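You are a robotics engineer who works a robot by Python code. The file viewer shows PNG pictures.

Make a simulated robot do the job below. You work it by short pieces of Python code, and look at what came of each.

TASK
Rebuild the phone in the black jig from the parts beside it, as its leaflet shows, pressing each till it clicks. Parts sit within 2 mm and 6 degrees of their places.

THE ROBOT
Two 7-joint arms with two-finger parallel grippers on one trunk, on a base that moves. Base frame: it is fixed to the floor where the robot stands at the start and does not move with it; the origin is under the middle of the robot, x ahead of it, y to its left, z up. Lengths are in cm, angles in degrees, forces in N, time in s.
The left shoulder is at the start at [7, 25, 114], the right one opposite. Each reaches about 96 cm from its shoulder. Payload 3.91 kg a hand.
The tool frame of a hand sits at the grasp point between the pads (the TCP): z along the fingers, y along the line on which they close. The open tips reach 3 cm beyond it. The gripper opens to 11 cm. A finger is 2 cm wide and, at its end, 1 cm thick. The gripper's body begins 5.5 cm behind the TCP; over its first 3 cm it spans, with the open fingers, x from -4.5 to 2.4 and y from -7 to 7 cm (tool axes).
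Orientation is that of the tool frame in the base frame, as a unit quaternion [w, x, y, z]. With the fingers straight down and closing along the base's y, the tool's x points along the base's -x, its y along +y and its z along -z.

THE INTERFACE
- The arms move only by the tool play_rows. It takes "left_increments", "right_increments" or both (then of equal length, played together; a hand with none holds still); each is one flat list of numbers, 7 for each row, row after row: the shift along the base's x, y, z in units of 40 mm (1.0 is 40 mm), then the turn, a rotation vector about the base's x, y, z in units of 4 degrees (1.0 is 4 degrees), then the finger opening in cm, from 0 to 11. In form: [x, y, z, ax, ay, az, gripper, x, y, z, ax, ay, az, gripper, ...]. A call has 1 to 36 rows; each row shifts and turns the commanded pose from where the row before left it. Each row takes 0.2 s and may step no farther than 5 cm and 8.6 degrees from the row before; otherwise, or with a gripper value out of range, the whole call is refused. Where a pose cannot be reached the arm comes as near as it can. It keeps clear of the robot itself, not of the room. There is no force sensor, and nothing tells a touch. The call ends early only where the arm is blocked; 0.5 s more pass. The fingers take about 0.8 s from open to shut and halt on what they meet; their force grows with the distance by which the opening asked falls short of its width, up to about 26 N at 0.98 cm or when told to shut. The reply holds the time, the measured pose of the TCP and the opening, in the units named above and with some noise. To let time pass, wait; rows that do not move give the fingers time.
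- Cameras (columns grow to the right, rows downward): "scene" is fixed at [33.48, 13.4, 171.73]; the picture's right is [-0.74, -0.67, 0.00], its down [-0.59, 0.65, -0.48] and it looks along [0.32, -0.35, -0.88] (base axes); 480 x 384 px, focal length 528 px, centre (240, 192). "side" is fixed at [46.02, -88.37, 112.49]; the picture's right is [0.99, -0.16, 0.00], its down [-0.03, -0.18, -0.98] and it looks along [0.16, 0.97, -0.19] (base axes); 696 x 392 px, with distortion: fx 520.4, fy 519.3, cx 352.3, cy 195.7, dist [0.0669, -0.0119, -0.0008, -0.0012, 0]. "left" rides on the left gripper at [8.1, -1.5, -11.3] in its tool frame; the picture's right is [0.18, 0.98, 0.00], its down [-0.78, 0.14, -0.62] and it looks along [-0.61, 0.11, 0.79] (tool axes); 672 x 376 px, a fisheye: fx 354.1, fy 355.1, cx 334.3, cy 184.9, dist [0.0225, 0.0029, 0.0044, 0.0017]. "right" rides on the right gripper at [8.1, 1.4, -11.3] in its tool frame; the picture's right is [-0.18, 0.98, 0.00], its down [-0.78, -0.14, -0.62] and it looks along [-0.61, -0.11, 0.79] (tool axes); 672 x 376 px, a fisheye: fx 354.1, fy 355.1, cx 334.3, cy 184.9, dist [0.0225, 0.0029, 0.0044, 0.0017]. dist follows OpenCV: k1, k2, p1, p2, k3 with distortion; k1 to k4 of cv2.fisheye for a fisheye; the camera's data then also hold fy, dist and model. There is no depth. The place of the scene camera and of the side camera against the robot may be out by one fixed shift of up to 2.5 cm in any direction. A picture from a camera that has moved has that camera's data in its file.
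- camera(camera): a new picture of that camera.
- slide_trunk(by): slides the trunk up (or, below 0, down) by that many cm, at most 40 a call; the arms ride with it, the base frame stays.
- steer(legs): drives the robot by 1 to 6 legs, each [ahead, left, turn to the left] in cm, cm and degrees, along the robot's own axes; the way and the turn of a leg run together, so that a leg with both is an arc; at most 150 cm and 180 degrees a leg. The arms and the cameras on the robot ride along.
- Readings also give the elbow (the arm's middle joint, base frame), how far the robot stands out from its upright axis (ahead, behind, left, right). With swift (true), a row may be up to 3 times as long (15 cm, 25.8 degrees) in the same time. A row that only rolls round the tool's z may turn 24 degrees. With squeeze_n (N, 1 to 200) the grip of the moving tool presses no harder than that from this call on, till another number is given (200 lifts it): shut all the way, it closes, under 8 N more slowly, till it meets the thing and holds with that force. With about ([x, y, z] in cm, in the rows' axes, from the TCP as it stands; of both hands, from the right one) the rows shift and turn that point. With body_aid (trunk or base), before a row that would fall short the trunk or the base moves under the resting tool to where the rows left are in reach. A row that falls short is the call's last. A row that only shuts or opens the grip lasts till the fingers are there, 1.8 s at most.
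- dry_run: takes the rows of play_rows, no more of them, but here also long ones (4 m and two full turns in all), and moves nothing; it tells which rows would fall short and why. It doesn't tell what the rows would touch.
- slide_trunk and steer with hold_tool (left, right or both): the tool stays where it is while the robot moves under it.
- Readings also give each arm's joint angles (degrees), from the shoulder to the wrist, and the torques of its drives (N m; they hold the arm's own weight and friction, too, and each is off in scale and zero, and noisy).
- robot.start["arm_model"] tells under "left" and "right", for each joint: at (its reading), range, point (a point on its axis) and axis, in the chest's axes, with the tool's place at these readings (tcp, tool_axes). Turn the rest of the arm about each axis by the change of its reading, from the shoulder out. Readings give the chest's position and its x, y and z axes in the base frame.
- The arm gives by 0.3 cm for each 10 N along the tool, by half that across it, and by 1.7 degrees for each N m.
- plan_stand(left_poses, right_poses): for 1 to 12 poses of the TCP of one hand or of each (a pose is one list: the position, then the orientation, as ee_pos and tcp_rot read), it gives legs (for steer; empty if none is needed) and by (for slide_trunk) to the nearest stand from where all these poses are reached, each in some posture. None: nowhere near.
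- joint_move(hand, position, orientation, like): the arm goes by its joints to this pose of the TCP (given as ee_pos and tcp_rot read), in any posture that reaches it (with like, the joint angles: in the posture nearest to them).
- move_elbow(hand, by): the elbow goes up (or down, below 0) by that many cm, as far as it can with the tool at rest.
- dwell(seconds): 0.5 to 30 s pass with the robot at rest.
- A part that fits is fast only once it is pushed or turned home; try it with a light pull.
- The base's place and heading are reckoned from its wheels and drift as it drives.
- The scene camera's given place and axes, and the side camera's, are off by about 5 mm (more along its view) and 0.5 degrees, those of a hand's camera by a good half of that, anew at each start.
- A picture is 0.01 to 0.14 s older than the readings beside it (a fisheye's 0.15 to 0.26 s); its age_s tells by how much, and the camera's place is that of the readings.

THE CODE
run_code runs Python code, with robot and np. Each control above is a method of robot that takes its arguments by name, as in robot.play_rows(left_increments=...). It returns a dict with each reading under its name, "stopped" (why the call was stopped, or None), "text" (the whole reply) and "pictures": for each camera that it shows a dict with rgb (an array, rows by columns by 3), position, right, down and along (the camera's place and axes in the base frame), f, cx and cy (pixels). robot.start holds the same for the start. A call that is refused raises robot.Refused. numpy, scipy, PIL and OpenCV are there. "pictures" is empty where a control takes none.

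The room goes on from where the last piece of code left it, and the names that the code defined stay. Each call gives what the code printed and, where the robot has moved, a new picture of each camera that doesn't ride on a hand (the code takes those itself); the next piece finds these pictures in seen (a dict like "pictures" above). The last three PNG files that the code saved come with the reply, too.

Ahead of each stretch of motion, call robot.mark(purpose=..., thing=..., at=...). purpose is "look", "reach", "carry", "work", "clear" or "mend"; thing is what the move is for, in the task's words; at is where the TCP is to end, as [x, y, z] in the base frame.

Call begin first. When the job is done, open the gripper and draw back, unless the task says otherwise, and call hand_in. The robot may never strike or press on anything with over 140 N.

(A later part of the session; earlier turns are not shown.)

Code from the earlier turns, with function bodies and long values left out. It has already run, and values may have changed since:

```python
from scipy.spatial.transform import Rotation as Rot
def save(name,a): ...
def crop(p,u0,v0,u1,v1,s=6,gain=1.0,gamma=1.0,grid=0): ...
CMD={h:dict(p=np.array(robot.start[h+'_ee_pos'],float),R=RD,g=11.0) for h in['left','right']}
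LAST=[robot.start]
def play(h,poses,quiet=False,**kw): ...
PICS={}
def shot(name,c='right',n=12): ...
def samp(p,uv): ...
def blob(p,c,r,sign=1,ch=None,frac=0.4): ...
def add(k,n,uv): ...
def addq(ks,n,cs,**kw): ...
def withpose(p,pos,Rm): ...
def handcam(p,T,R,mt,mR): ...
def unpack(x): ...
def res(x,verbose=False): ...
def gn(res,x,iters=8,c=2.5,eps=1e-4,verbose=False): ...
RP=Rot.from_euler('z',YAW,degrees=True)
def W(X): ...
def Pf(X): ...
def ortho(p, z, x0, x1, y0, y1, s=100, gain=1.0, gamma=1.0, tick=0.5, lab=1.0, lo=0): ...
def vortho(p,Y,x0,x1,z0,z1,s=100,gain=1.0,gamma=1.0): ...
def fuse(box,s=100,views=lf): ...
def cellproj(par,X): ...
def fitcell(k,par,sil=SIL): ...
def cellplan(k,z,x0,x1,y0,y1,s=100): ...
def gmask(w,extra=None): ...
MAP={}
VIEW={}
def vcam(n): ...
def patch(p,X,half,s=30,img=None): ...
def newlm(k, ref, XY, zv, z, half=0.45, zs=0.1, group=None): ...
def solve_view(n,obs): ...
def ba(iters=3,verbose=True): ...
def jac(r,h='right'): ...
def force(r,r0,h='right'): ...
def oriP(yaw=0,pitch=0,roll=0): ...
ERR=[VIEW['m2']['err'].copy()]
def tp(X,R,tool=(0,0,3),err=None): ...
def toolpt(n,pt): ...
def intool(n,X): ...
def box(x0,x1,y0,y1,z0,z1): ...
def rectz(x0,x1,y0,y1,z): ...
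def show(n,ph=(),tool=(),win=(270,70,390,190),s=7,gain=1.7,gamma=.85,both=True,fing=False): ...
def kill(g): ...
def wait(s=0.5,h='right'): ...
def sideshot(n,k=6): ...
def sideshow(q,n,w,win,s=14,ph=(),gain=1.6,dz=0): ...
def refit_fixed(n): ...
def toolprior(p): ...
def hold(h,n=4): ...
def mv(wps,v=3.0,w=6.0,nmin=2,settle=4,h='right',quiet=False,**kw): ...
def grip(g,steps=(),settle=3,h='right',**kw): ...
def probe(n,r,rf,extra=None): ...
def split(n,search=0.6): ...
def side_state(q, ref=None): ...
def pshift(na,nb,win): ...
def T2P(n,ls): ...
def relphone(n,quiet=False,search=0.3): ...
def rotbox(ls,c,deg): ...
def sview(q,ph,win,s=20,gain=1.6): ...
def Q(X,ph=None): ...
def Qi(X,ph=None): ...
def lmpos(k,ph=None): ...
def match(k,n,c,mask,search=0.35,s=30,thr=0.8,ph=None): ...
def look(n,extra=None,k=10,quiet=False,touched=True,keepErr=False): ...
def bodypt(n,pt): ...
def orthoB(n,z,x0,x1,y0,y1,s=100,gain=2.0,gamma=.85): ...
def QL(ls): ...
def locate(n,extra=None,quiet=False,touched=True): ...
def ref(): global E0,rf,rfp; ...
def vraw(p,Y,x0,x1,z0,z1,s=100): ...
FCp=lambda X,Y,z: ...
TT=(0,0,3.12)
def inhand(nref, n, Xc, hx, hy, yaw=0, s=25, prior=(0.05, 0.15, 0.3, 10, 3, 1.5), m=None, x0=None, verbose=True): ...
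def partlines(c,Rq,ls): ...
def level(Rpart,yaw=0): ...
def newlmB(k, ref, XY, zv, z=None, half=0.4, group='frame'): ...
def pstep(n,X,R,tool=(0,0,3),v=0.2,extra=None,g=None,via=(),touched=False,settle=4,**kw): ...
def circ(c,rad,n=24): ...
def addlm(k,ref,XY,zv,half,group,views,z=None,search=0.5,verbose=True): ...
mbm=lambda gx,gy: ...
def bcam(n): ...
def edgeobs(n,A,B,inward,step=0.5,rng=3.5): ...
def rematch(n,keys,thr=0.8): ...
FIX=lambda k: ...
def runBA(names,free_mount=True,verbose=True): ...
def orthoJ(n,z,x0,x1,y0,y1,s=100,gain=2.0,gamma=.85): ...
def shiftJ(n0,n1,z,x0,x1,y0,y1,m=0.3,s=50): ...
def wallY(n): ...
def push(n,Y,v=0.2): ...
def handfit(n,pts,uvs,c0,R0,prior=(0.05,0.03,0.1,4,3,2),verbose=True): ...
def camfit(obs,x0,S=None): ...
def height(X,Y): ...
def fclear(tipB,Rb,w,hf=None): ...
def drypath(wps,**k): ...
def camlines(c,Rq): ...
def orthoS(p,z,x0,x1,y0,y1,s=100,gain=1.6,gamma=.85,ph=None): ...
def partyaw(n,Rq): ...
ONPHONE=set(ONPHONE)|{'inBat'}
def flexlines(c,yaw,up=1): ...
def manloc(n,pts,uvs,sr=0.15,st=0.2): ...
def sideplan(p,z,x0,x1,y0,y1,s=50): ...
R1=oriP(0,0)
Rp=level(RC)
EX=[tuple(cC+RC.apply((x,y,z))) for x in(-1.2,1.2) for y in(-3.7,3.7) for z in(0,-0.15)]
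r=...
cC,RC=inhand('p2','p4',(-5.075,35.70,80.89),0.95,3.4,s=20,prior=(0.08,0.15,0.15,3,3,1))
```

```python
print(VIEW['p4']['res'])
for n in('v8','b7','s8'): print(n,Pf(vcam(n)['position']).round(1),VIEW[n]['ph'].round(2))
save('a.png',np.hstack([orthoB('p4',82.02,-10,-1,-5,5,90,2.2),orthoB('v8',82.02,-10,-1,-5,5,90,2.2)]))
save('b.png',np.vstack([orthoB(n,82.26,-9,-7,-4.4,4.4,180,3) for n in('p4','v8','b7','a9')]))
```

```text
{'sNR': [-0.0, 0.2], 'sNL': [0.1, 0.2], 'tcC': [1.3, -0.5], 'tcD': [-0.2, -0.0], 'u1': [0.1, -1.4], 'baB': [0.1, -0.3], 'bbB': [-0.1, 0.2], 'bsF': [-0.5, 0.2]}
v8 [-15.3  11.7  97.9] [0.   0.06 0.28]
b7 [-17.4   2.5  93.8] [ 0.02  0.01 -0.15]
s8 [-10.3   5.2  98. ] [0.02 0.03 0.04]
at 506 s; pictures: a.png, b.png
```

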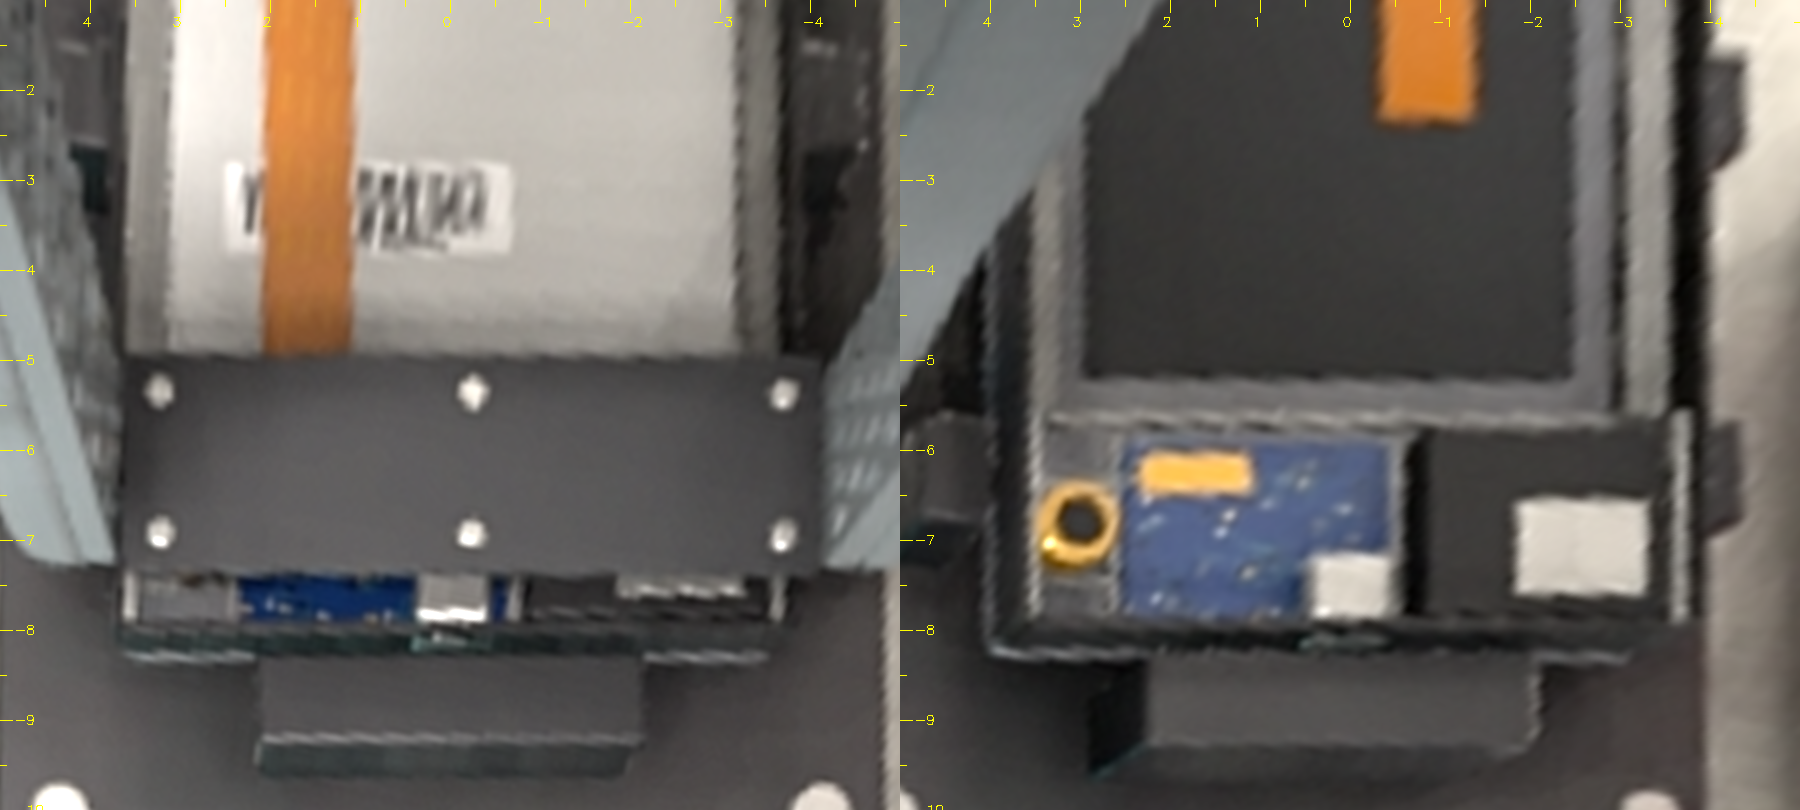

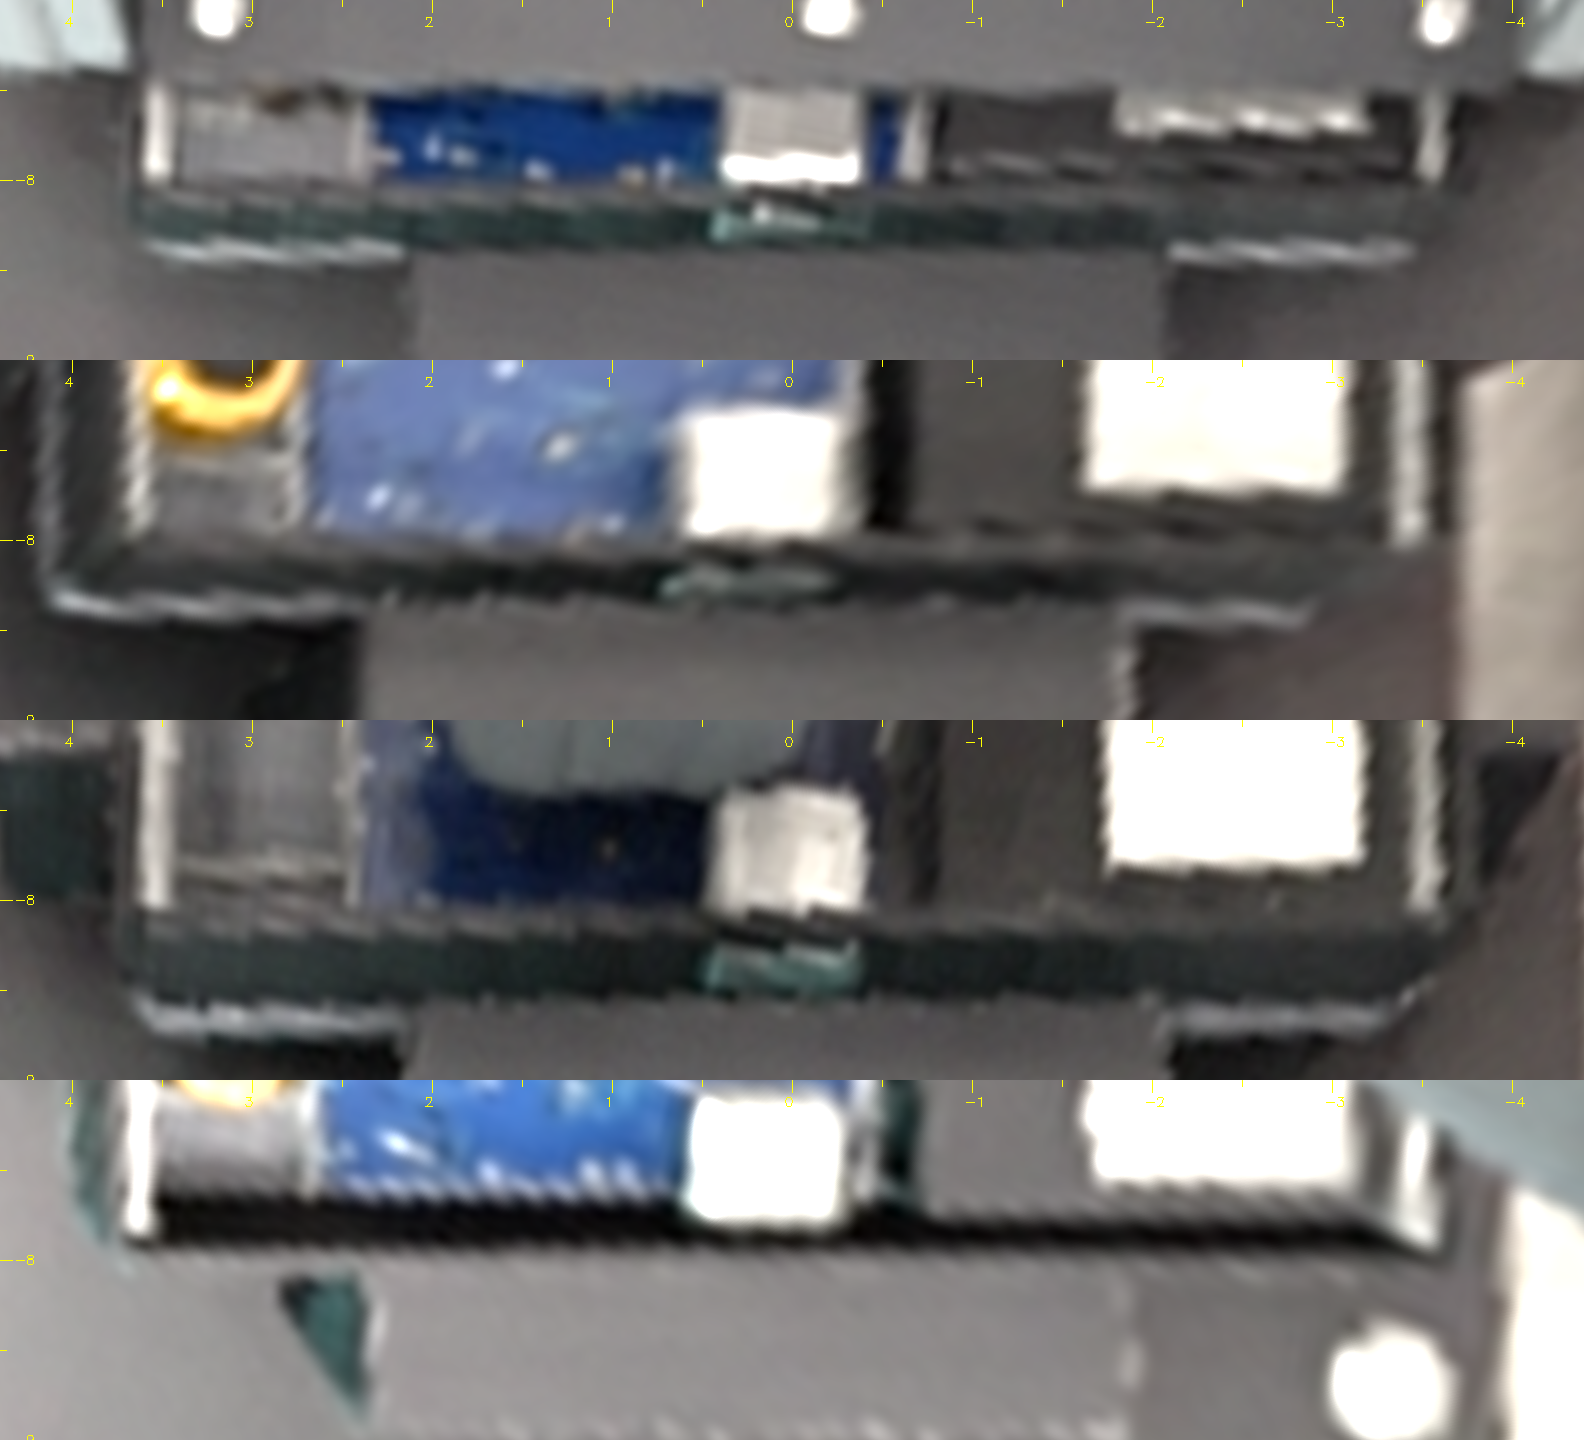

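```python
for g in('inS','inB'): kill(g)
for k in('w1','beB','u1'): MAP[k]['alive']=False
newlmB('lbR','p4',(-3.8,-0.68),82.02,half=0.3,group='inBat'); newlmB('lbR2','p4',(-2.85,-0.68),82.02,half=0.3,group='inBat')
newlmB('usb','p4',(-8.2,0.03),82.26,z=81.95,half=0.45,group='frame')
ref(); Rp=Rot.from_rotvec(np.radians(RP.apply([-0.3,0.7,0])))*Rp
r=pstep('p5',(-6.83,0.0,82.53),Rp,cC,v=0.2,extra=EX,via=[((-6.83,0.01,82.8),0.3)])
print(partyaw('p5',RC),bodypt('p5',TT))
save('a.png',show('p5',ph=QL(rectz(-7.98,7.98,-3.62,3.62,82.2)),tool=partlines(cC,RC,rectz(-1.1,1.1,-3.59,3.59,0)),win=(220,70,450,200),s=6,both=False,gain=2.2))
```

```text
p5 cmd [-6.83  0.   82.53] F [ 1.8  0.7 -1.1] pt on body [-6.775  0.061 82.579] w 7.16 PH [-0.03  0.03  0.05] n 7 
[-0.07 -0.28  0.02] [-6.74733842  0.04582495 82.32164784]
at 508 s; pictures: scene, side, a.png
```

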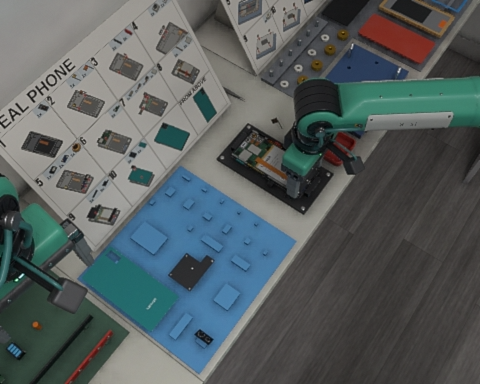

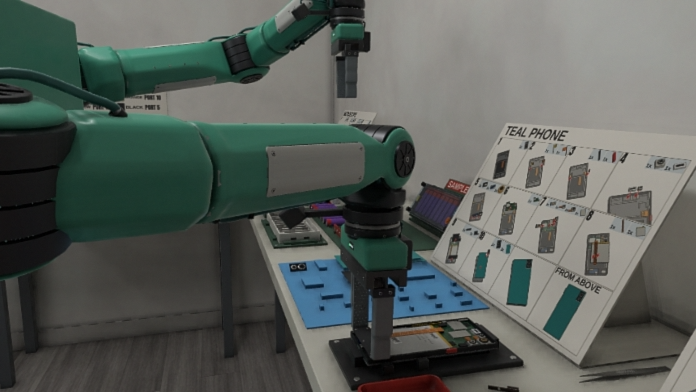

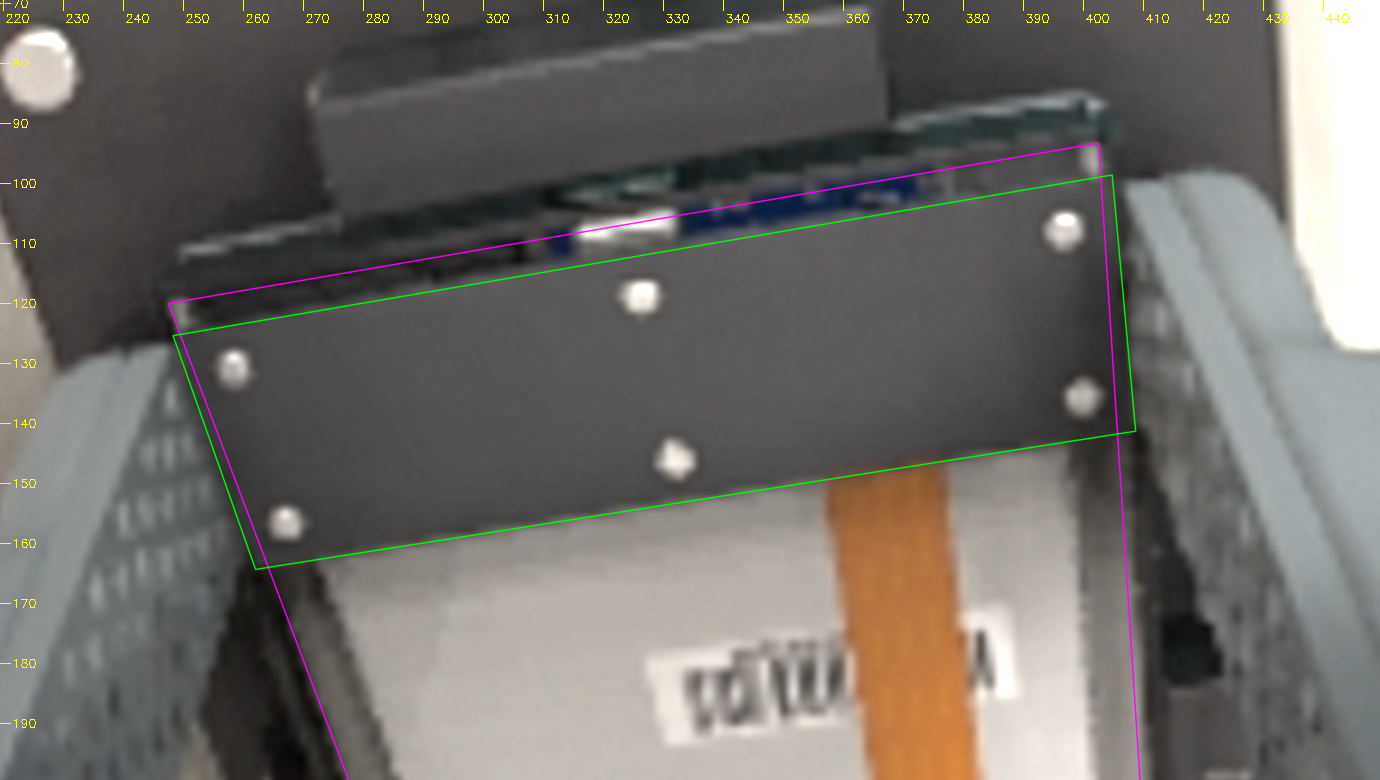

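```python
r=pstep('p6',(-6.91,-0.08,82.49),Rp,cC,v=0.1,extra=EX)
print(partyaw('p6',RC),bodypt('p6',TT))
```

```text
p6 cmd [-6.91 -0.08 82.49] F [1.2 0.2 0.3] pt on body [-6.821  0.002 82.457] w 7.16 PH [-0.02  0.03  0.01] n 8 
[-0.03 -0.26  0.11] [-6.7935569  -0.01358249 82.20010692]
at 510 s; pictures: scene, side
```

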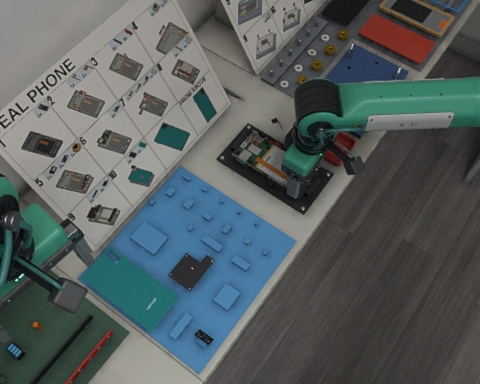

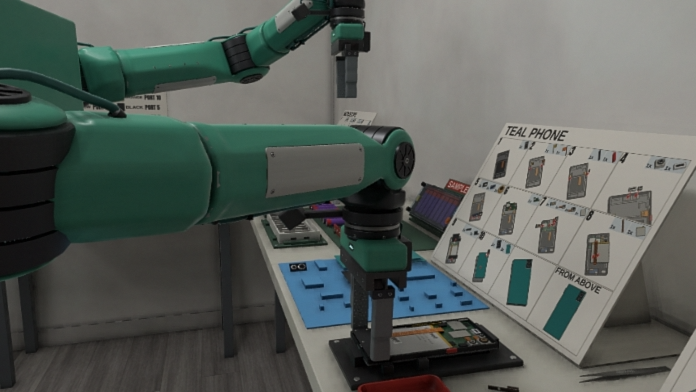

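```python
p=CMD['right']['p']+np.array([0,0,0.05])
up=[(p+[0,0,z],Rp,g) for z,g in((0.2,7.6),(0.5,7.6),(0.6,7.0),(0.6,3.6),(0.6,3.6),(0.6,3.6),(0.6,3.6),(0.6,3.6))]
r=play('right',[(p,Rp,g) for g in(7.55,7.6,7.6,7.6)]+up,True)
EXb=[(x,y,z) for x in(-1.2,1.2) for y in(-3.7,3.7) for z in(3.4,3.8)]
look('p7',extra=EXb,keepErr=True); print(bodypt('p7',TT),r['right_width'])
sd=sideshot('sd21',16)
save('a.png',np.vstack([orthoB('p7',82.33,-8.8,-5,-4.4,4.4,150,2.2),orthoS(sd,82.33,-8.8,-5,-4.4,4.4,150,2.2)]))
```

```text
p7 fixed 3 phone 2 rms 0.13 bad ['tcC'] sd [0.018 0.016 0.034] err [0.048 0.    0.512] rot [ 0.28  0.07 -0.07] PH [-0.02  0.03  0.01]
[-6.83631811 -0.04144691 82.93907446] 3.73
at 515 s; pictures: scene, side, a.png
```

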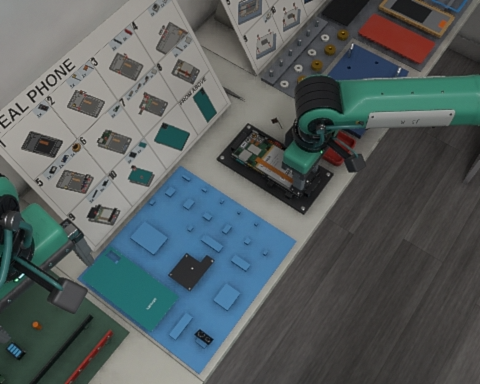

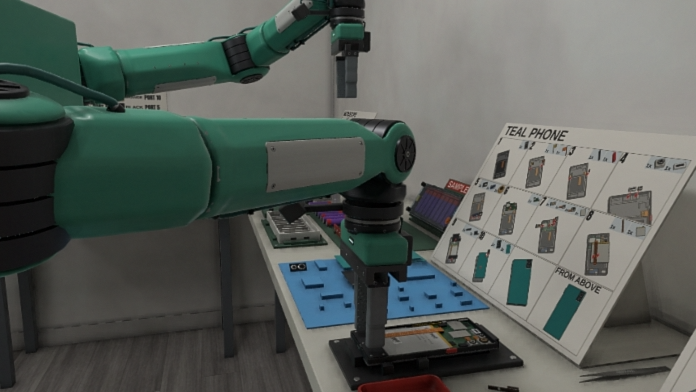

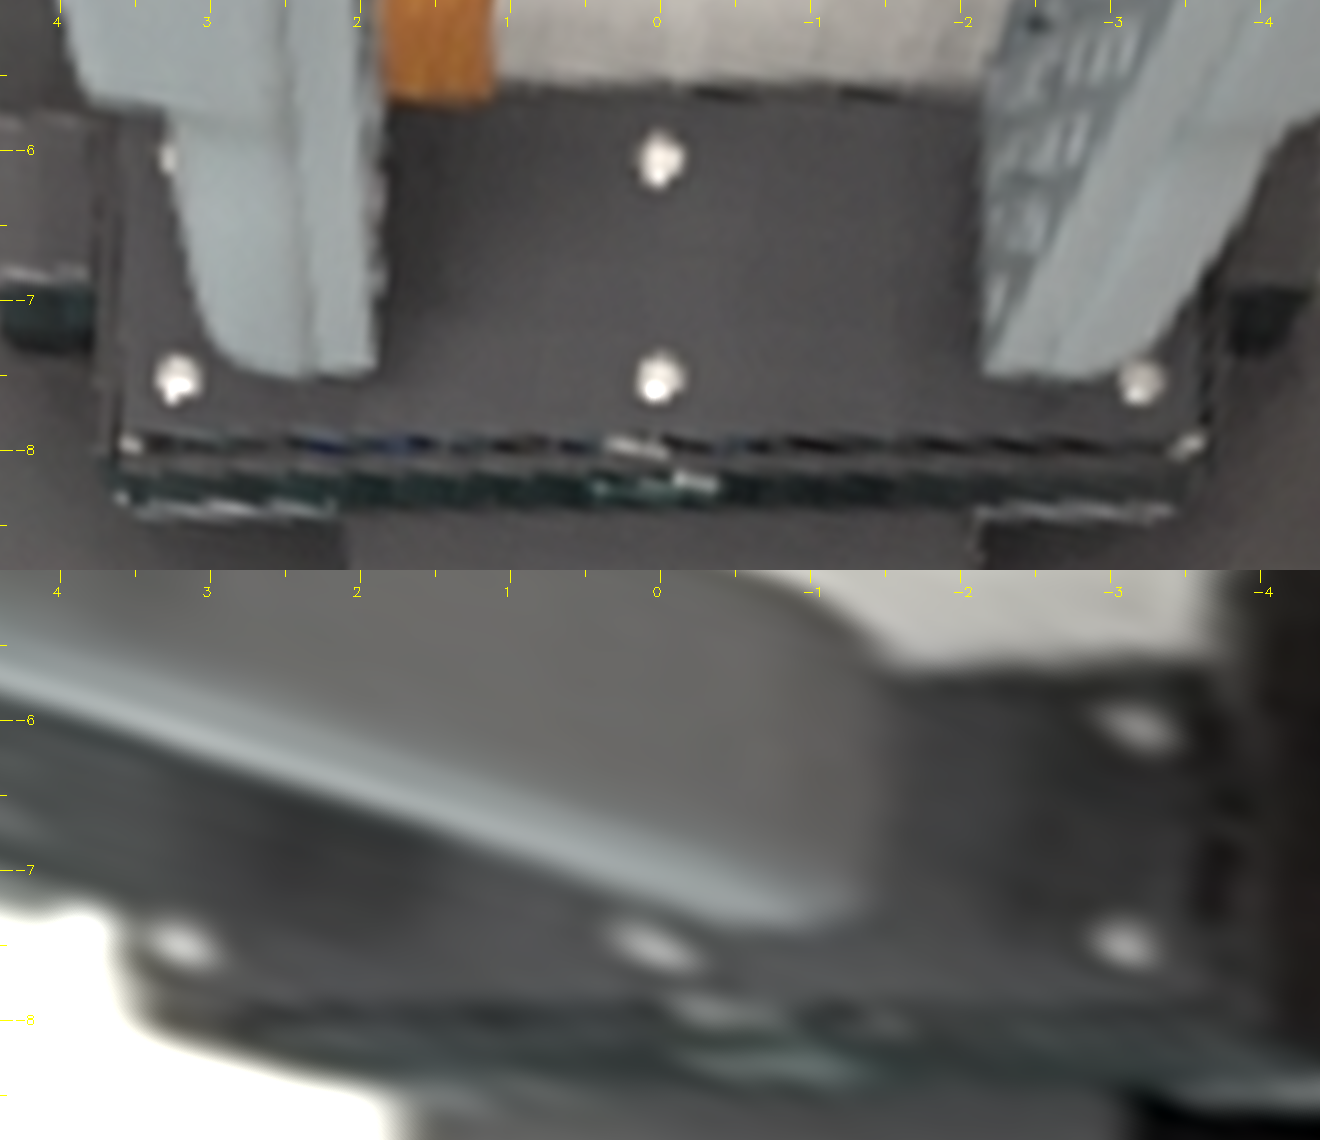

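```python
Rq_=oriP(0,0); E0=(VIEW['p7']['err']+VIEW['p6']['err'])/2
robot.mark(purpose='work',thing='bottom cover',at=tp(Q((-6.7,0,82.18)),Rq_,TT,err=E0).round(1).tolist())
rf=LAST[0]
r=pstep('p8',(-6.68,0,81.55),Rq_,TT,v=0.15,via=[((-6.68,0,82.5),0.25)],extra=[(x,y,z) for x in(-1.1,1.3) for y in(-3.7,3.7) for z in(3.0,3.3)],squeeze_n=200)
sd=sideshot('sd22',16)
save('a.png',np.vstack([orthoB('p8',82.2,-8.8,-5,-4.4,4.4,150,2.2),orthoS(sd,82.2,-8.8,-5,-4.4,4.4,150,2.2)]))
```

```text
p8 cmd [-6.68  0.   81.55] F [-2.8 -0.9 12.6] pt on body [-6.711  0.045 82.145] w 3.65 PH [-0.02  0.03  0.01] n 6
at 518 s; pictures: scene, side, a.png
```

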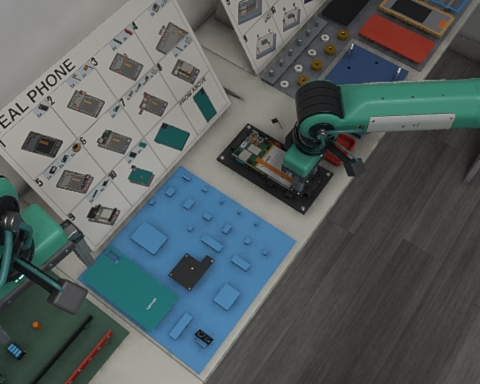

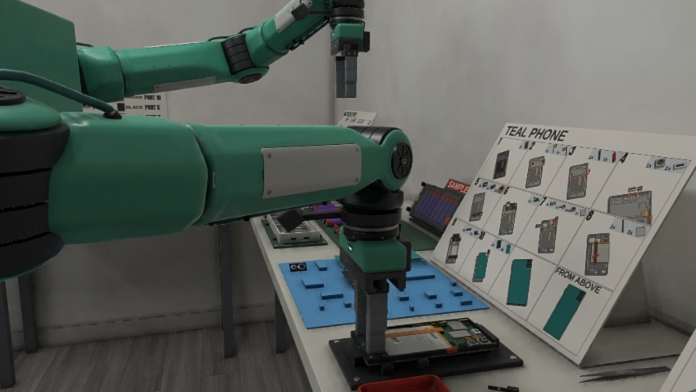

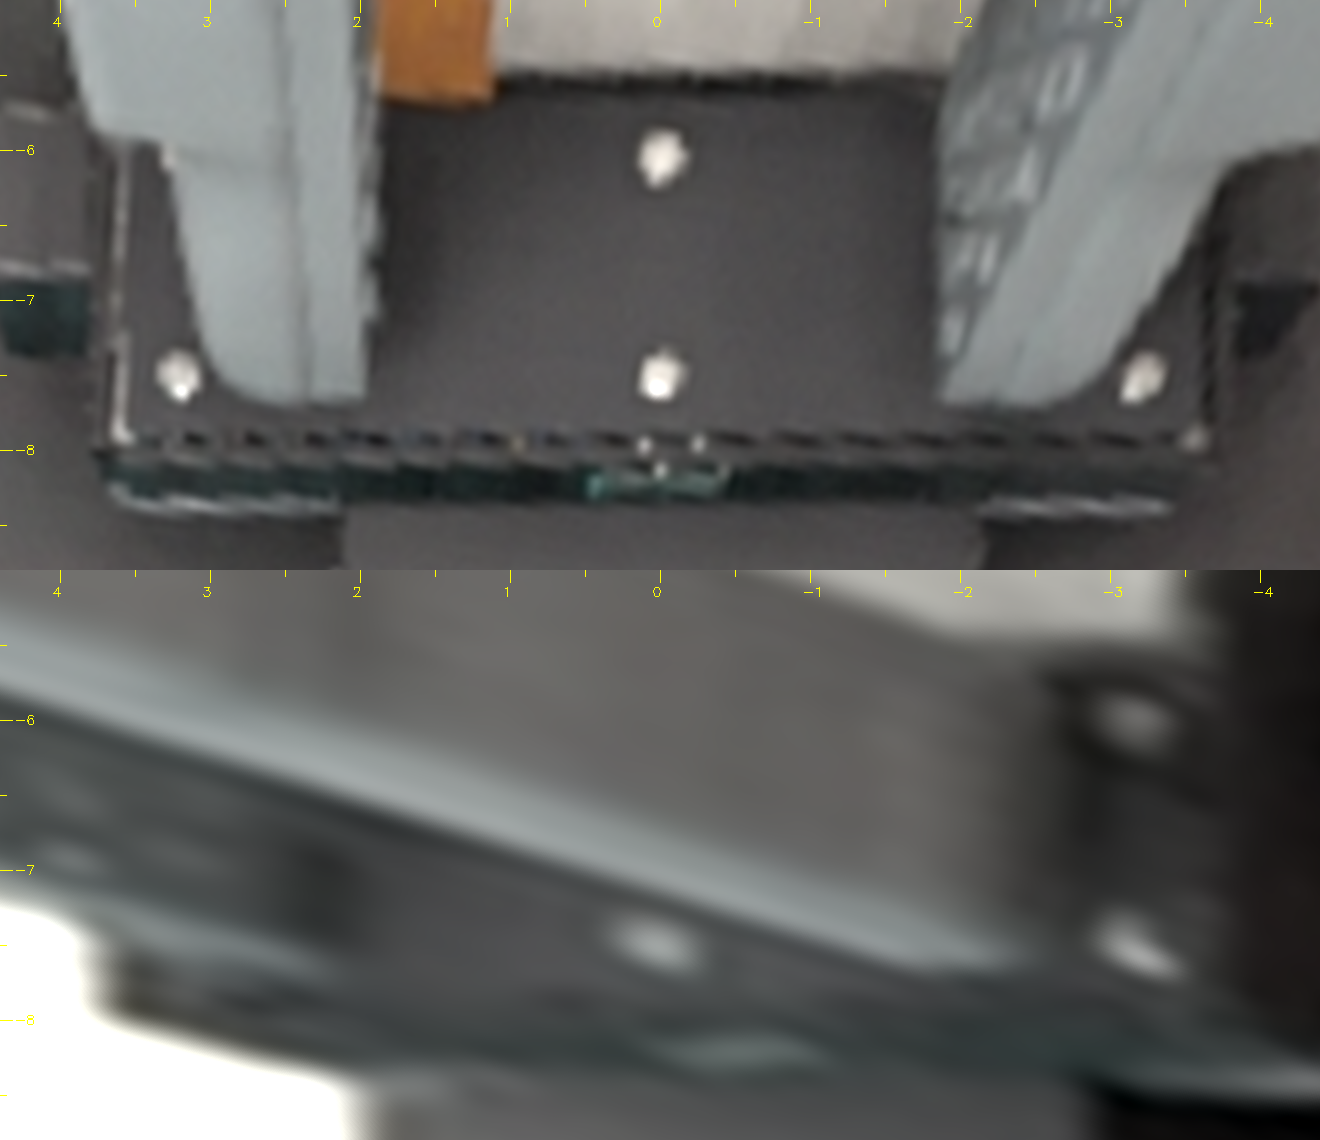

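```python
robot.mark(purpose='clear',thing='bottom cover',at=tp(Q((-6.0,1.2,84.3)),Rq_,TT,err=E0).round(1).tolist())
r=mv([(tp(Q((-6.68,0,82.7)),Rq_,TT,err=E0),Rq_,None,0.6),(tp(Q((-6.0,1.2,84.3)),oriP(-8),TT,err=E0),oriP(-8),5.0,0.9)],quiet=True,settle=4)
look('p9',extra=[(x,y,z) for x in(-0.5,2.0) for y in(-5,2.6) for z in(5.1,5.3)])
sd=sideshot('sd23',16)
save('a.png',np.vstack([orthoB('p9',82.2,-8.8,-5,-4.4,4.4,150,2.2),orthoS(sd,82.2,-8.8,-5,-4.4,4.4,150,2.2)]))
```

```text
p9 fixed 3 phone 3 rms 0.15 bad ['tcC'] sd [0.018 0.018 0.033] err [ 0.059 -0.007  0.503] rot [0.24 0.07 0.11] PH [ 0.01  0.02 -0.17]
at 521 s; pictures: scene, side, a.png
```

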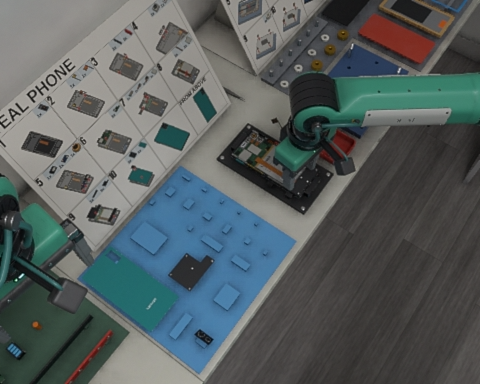

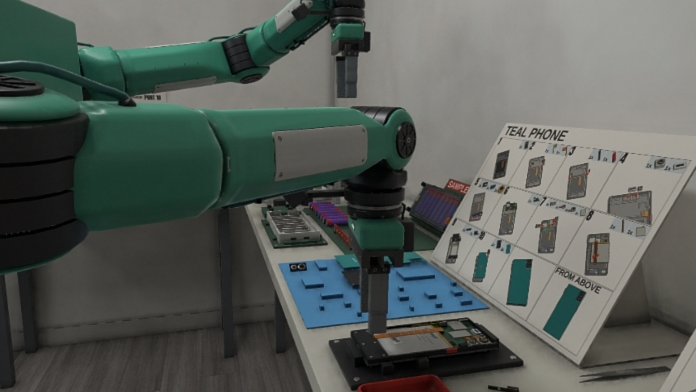

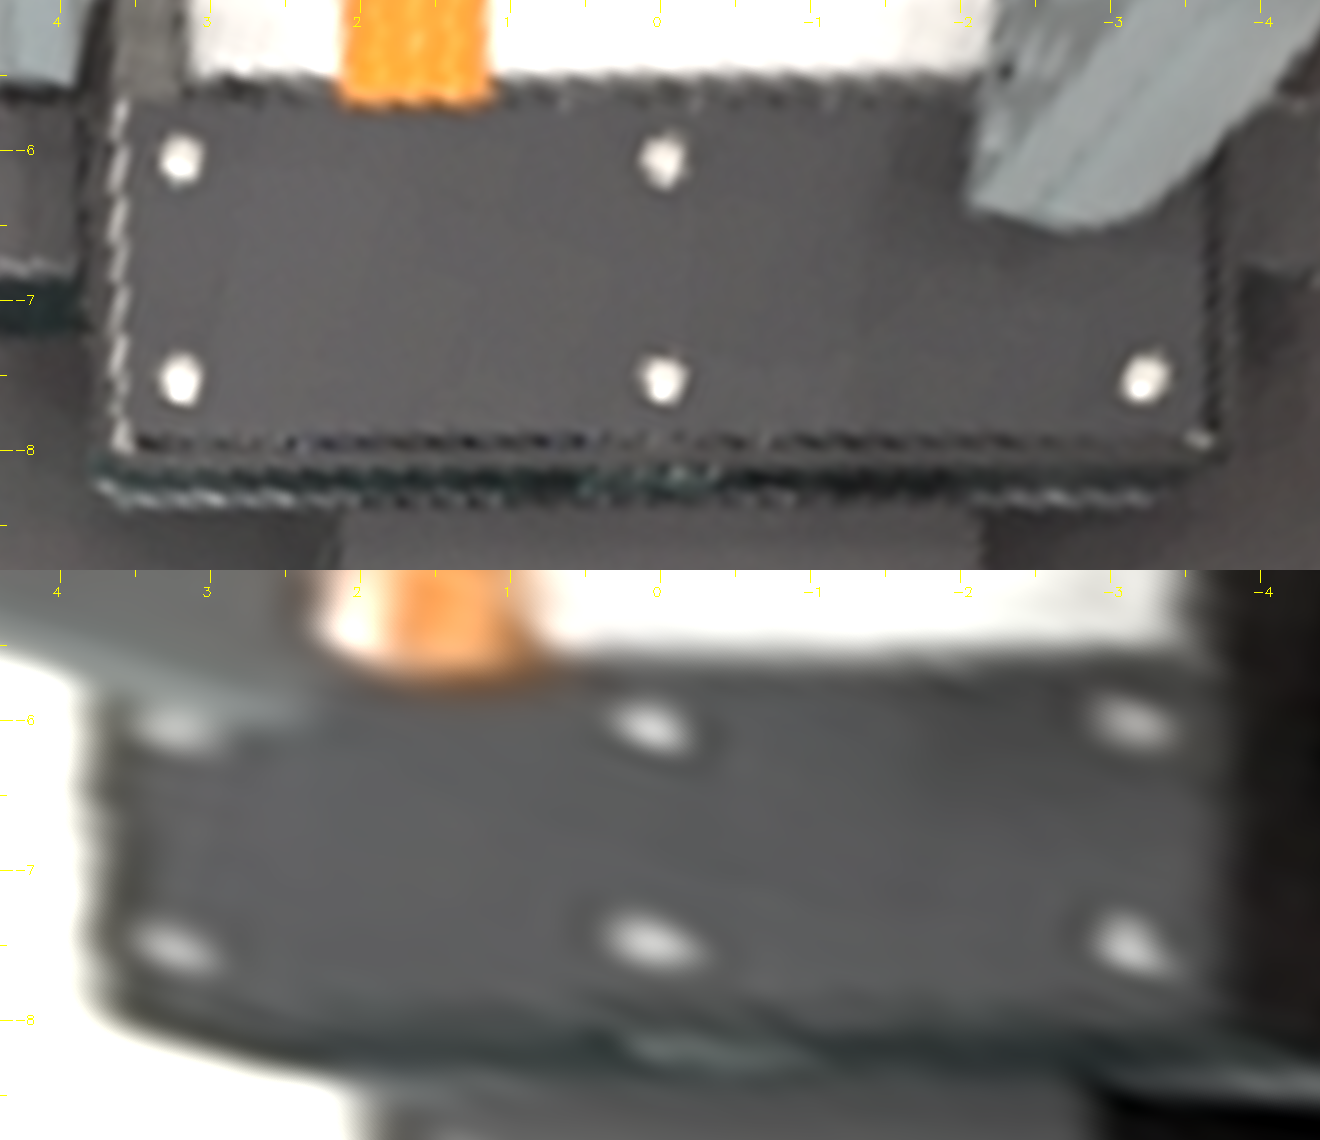

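```python
ONPHONE|={'inC'}
for k,XY in dict(k1=(-6.06,3.19),k2=(-7.53,3.19),k3=(-6.06,-0.02),k4=(-7.53,-0.02),k5=(-7.52,-3.22)).items(): newlmB('bc'+k,'p9',XY,82.2,z=82.22,half=0.3,group='inC')
for k in('cNL','cNR','w2','w3','nL','nR','tcC','tcD'): MAP[k]['alive']=False
R1=oriP(-90,0); ERR[0]=RP.apply([0.02,0.15,0.47])
robot.mark(purpose='reach',thing='top cover',at=tp((-0.04,27.0,80.66),R1,TT).round(1).tolist())
r=mv([(tp((-0.7,24.0,84.0),oriP(-82),TT),oriP(-82),6.1),(tp((-0.04,27.0,82.0),R1,TT),R1,6.1,1.6)],v=3.0,w=7.5,quiet=True,settle=4)
look('q1'); print(toolpt('q1',TT))
save('a.png',ortho(vcam('q1'),80.88,-4.5,4.5,21.5,31.5,110,1.7,.85))
```

```text
q1 fixed 4 phone 0 rms 0.23 bad [] sd [0.013 0.03  0.052] err [0.067 0.123 0.397] rot [-0.18  0.33 -0.07] PH [ 0.01  0.02 -0.17]
[-0.01231634 26.96499097 81.92658453]
at 525 s; pictures: scene, side, a.png
```

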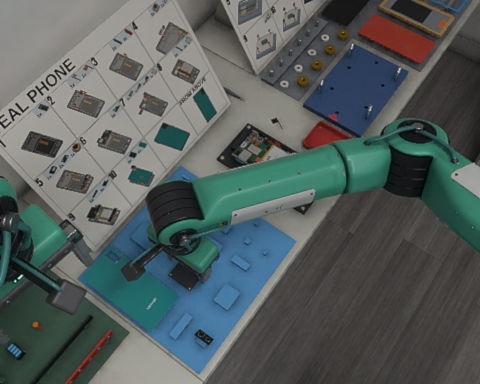

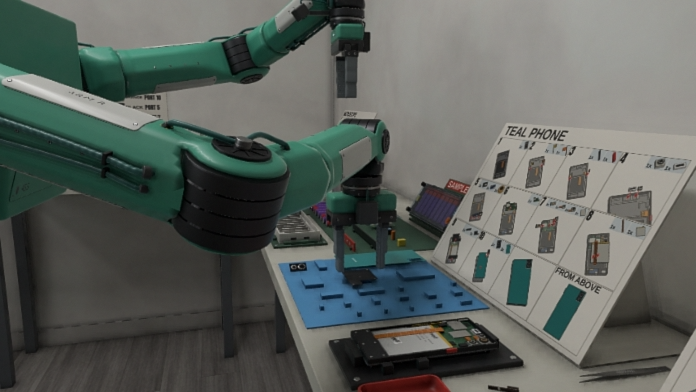

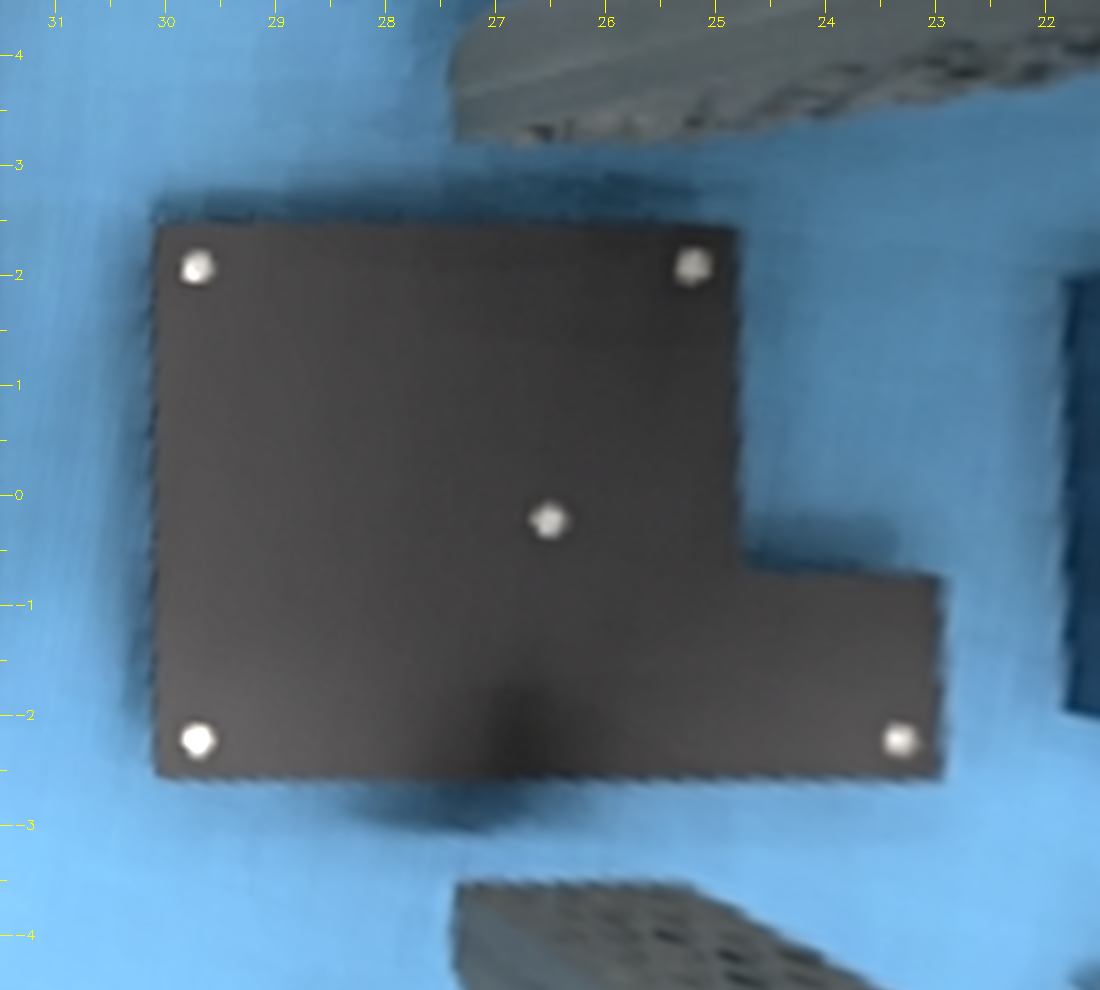

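```python
r=mv([(tp((-0.065,27.0,80.66),R1,TT),R1,5.6)],v=0.6,quiet=True,settle=4)
look('q2'); print(toolpt('q2',TT),r['right_width'])
r=grip(0,settle=2,squeeze_n=5,quiet=True); print(r['right_width'])
kill('topcover')
shot('q3',n=8); VIEW['q3']=dict(VIEW['q2']); VIEW['q3']['w']=r['right_width']+0.05
mT=lambda gx,gy:((gy>-1.65)|(gx<-0.75))
cC,RC=inhand('q2','q3',(-0.065,26.51,80.88),2.4,3.5,s=20,prior=(0.08,0.15,0.15,3,3,1),m=mT)
save('a.png',np.hstack([crop(PICS[n]['rgb'],245,50,410,210,5,1.9,.85,grid=10) for n in('q2','q3')]))
```

```text
q2 fixed 3 phone 0 rms 0.18 bad [] sd [0.012 0.031 0.054] err [0.066 0.104 0.398] rot [-0.23 -0.12 -0.02] PH [ 0.01  0.02 -0.17]
[-0.06050996 26.96765325 80.66114359] 5.68
5.08
centre in tool [-0.486  0.017  2.908] was [-0.459 -0.004  2.903] rot about tool xyz [0.2 0.1 0. ] sd [0.01 0.   0.01 0.14 0.11 0.05] rms 0.20000000000000004
at 528 s; pictures: scene, side, a.png
```

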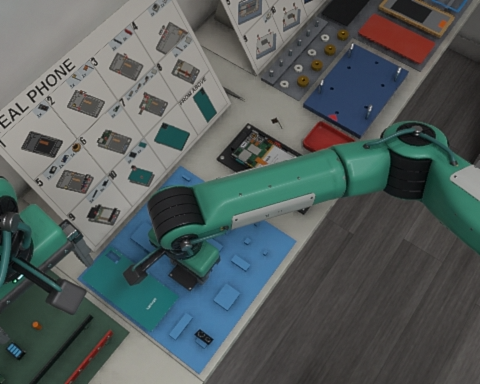

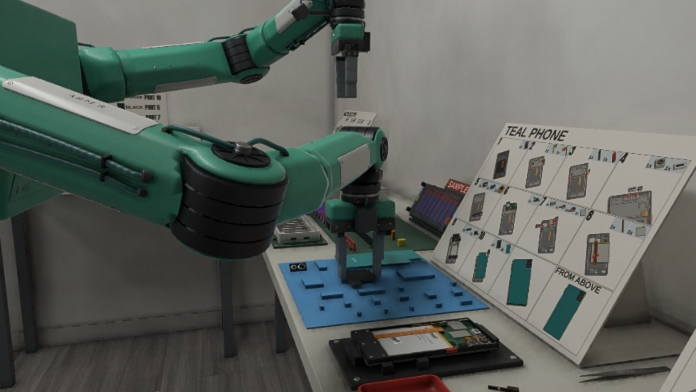

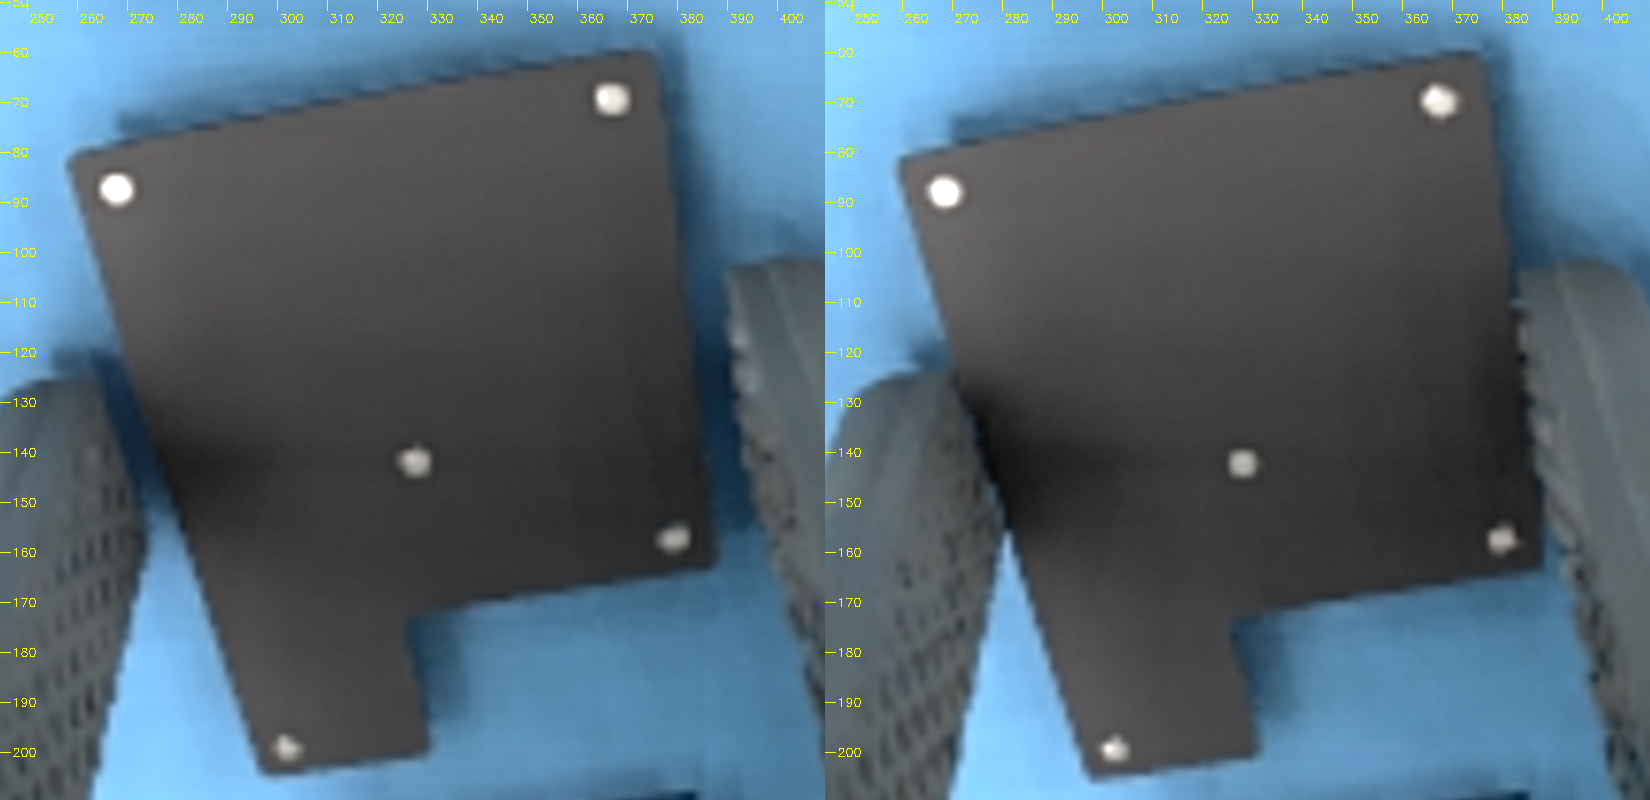

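```python
Rp=level(RC); print((Rp*R1.inv()).as_rotvec(degrees=True).round(2))
EX=[tuple(cC+RC.apply((x,y,z))) for x in(-2.6,2.6) for y in(-3.65,3.65) for z in(0,-0.15)]
robot.mark(purpose='carry',thing='top cover',at=tp(Q((5.38,0,82.5)),Rp,cC).round(1).tolist())
r=mv([(tp((0.0,26.2,82.4),R1,cC),R1,None,0.9),(tp((0.7,23.0,83.8),R1,cC),R1,None,2.2),(tp(Q((5.1,1.6,84.0)),Rp,cC),Rp,None,3.0),(tp(Q((5.38,0,83.2)),Rp,cC),Rp,None,1.0)],quiet=True,settle=4)
look('q4',extra=EX); print(r['right_width'])
mT2=lambda gx,gy:((gy>-1.55)|(gx<-0.85))
cC,RC=inhand('q2','q4',(-0.065,26.51,80.88),2.35,3.4,s=20,prior=(0.08,0.15,0.15,3,3,1),m=mT2)
print(bodypt('q4',cC),bodypt('q4',TT),partyaw('q4',RC)); print(VIEW['q4']['res'])
TCo=[np.array([(-2.515,3.58,0),(2.515,3.58,0),(2.515,-1.73,0),(-0.67,-1.73,0),(-0.67,-3.58,0),(-2.515,-3.58,0),(-2.515,3.58,0)])]
save('a.png',show('q4',ph=QL(rectz(-7.98,7.98,-3.62,3.62,82.2)),tool=partlines(cC,RC,TCo),win=(170,20,450,220),s=5,both=False,gain=2.0))
```

```text
[-0.27 -0.33 -0.19]
q4 fixed 2 phone 10 rms 0.32 bad [] sd [0.019 0.019 0.031] err [0.141 0.041 0.396] rot [-0.23  0.17  0.15] PH [-0.03  0.01 -0.1 ]
5.08
centre in tool [-0.483  0.015  2.906] was [-0.459 -0.004  2.903] rot about tool xyz [ 0.  -0.1  0. ] sd [0.01 0.   0.01 0.13 0.1  0.04] rms 0.4114285714285714
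[ 5.4888205  -0.06667075 83.20206928] [ 5.47405458  0.41478501 82.98371536] [-0.34  0.02  0.08]
{'sNL': [0.0, -0.6], 'u10': [-0.1, 0.2], 'baB': [0.0, -0.2], 'bbB': [0.2, -0.2], 'bcB': [0.3, 0.3], 'lbR': [0.5, -0.4], 'lbR2': [0.4, -0.3], 'bck1': [-0.6, 0.2], 'bck2': [-0.6, 0.3], 'bck3': [-0.2, 0.2], 'bck4': [-0.2, 0.3], 'bck5': [0.0, -0.1]}
at 532 s; pictures: scene, side, a.png
```

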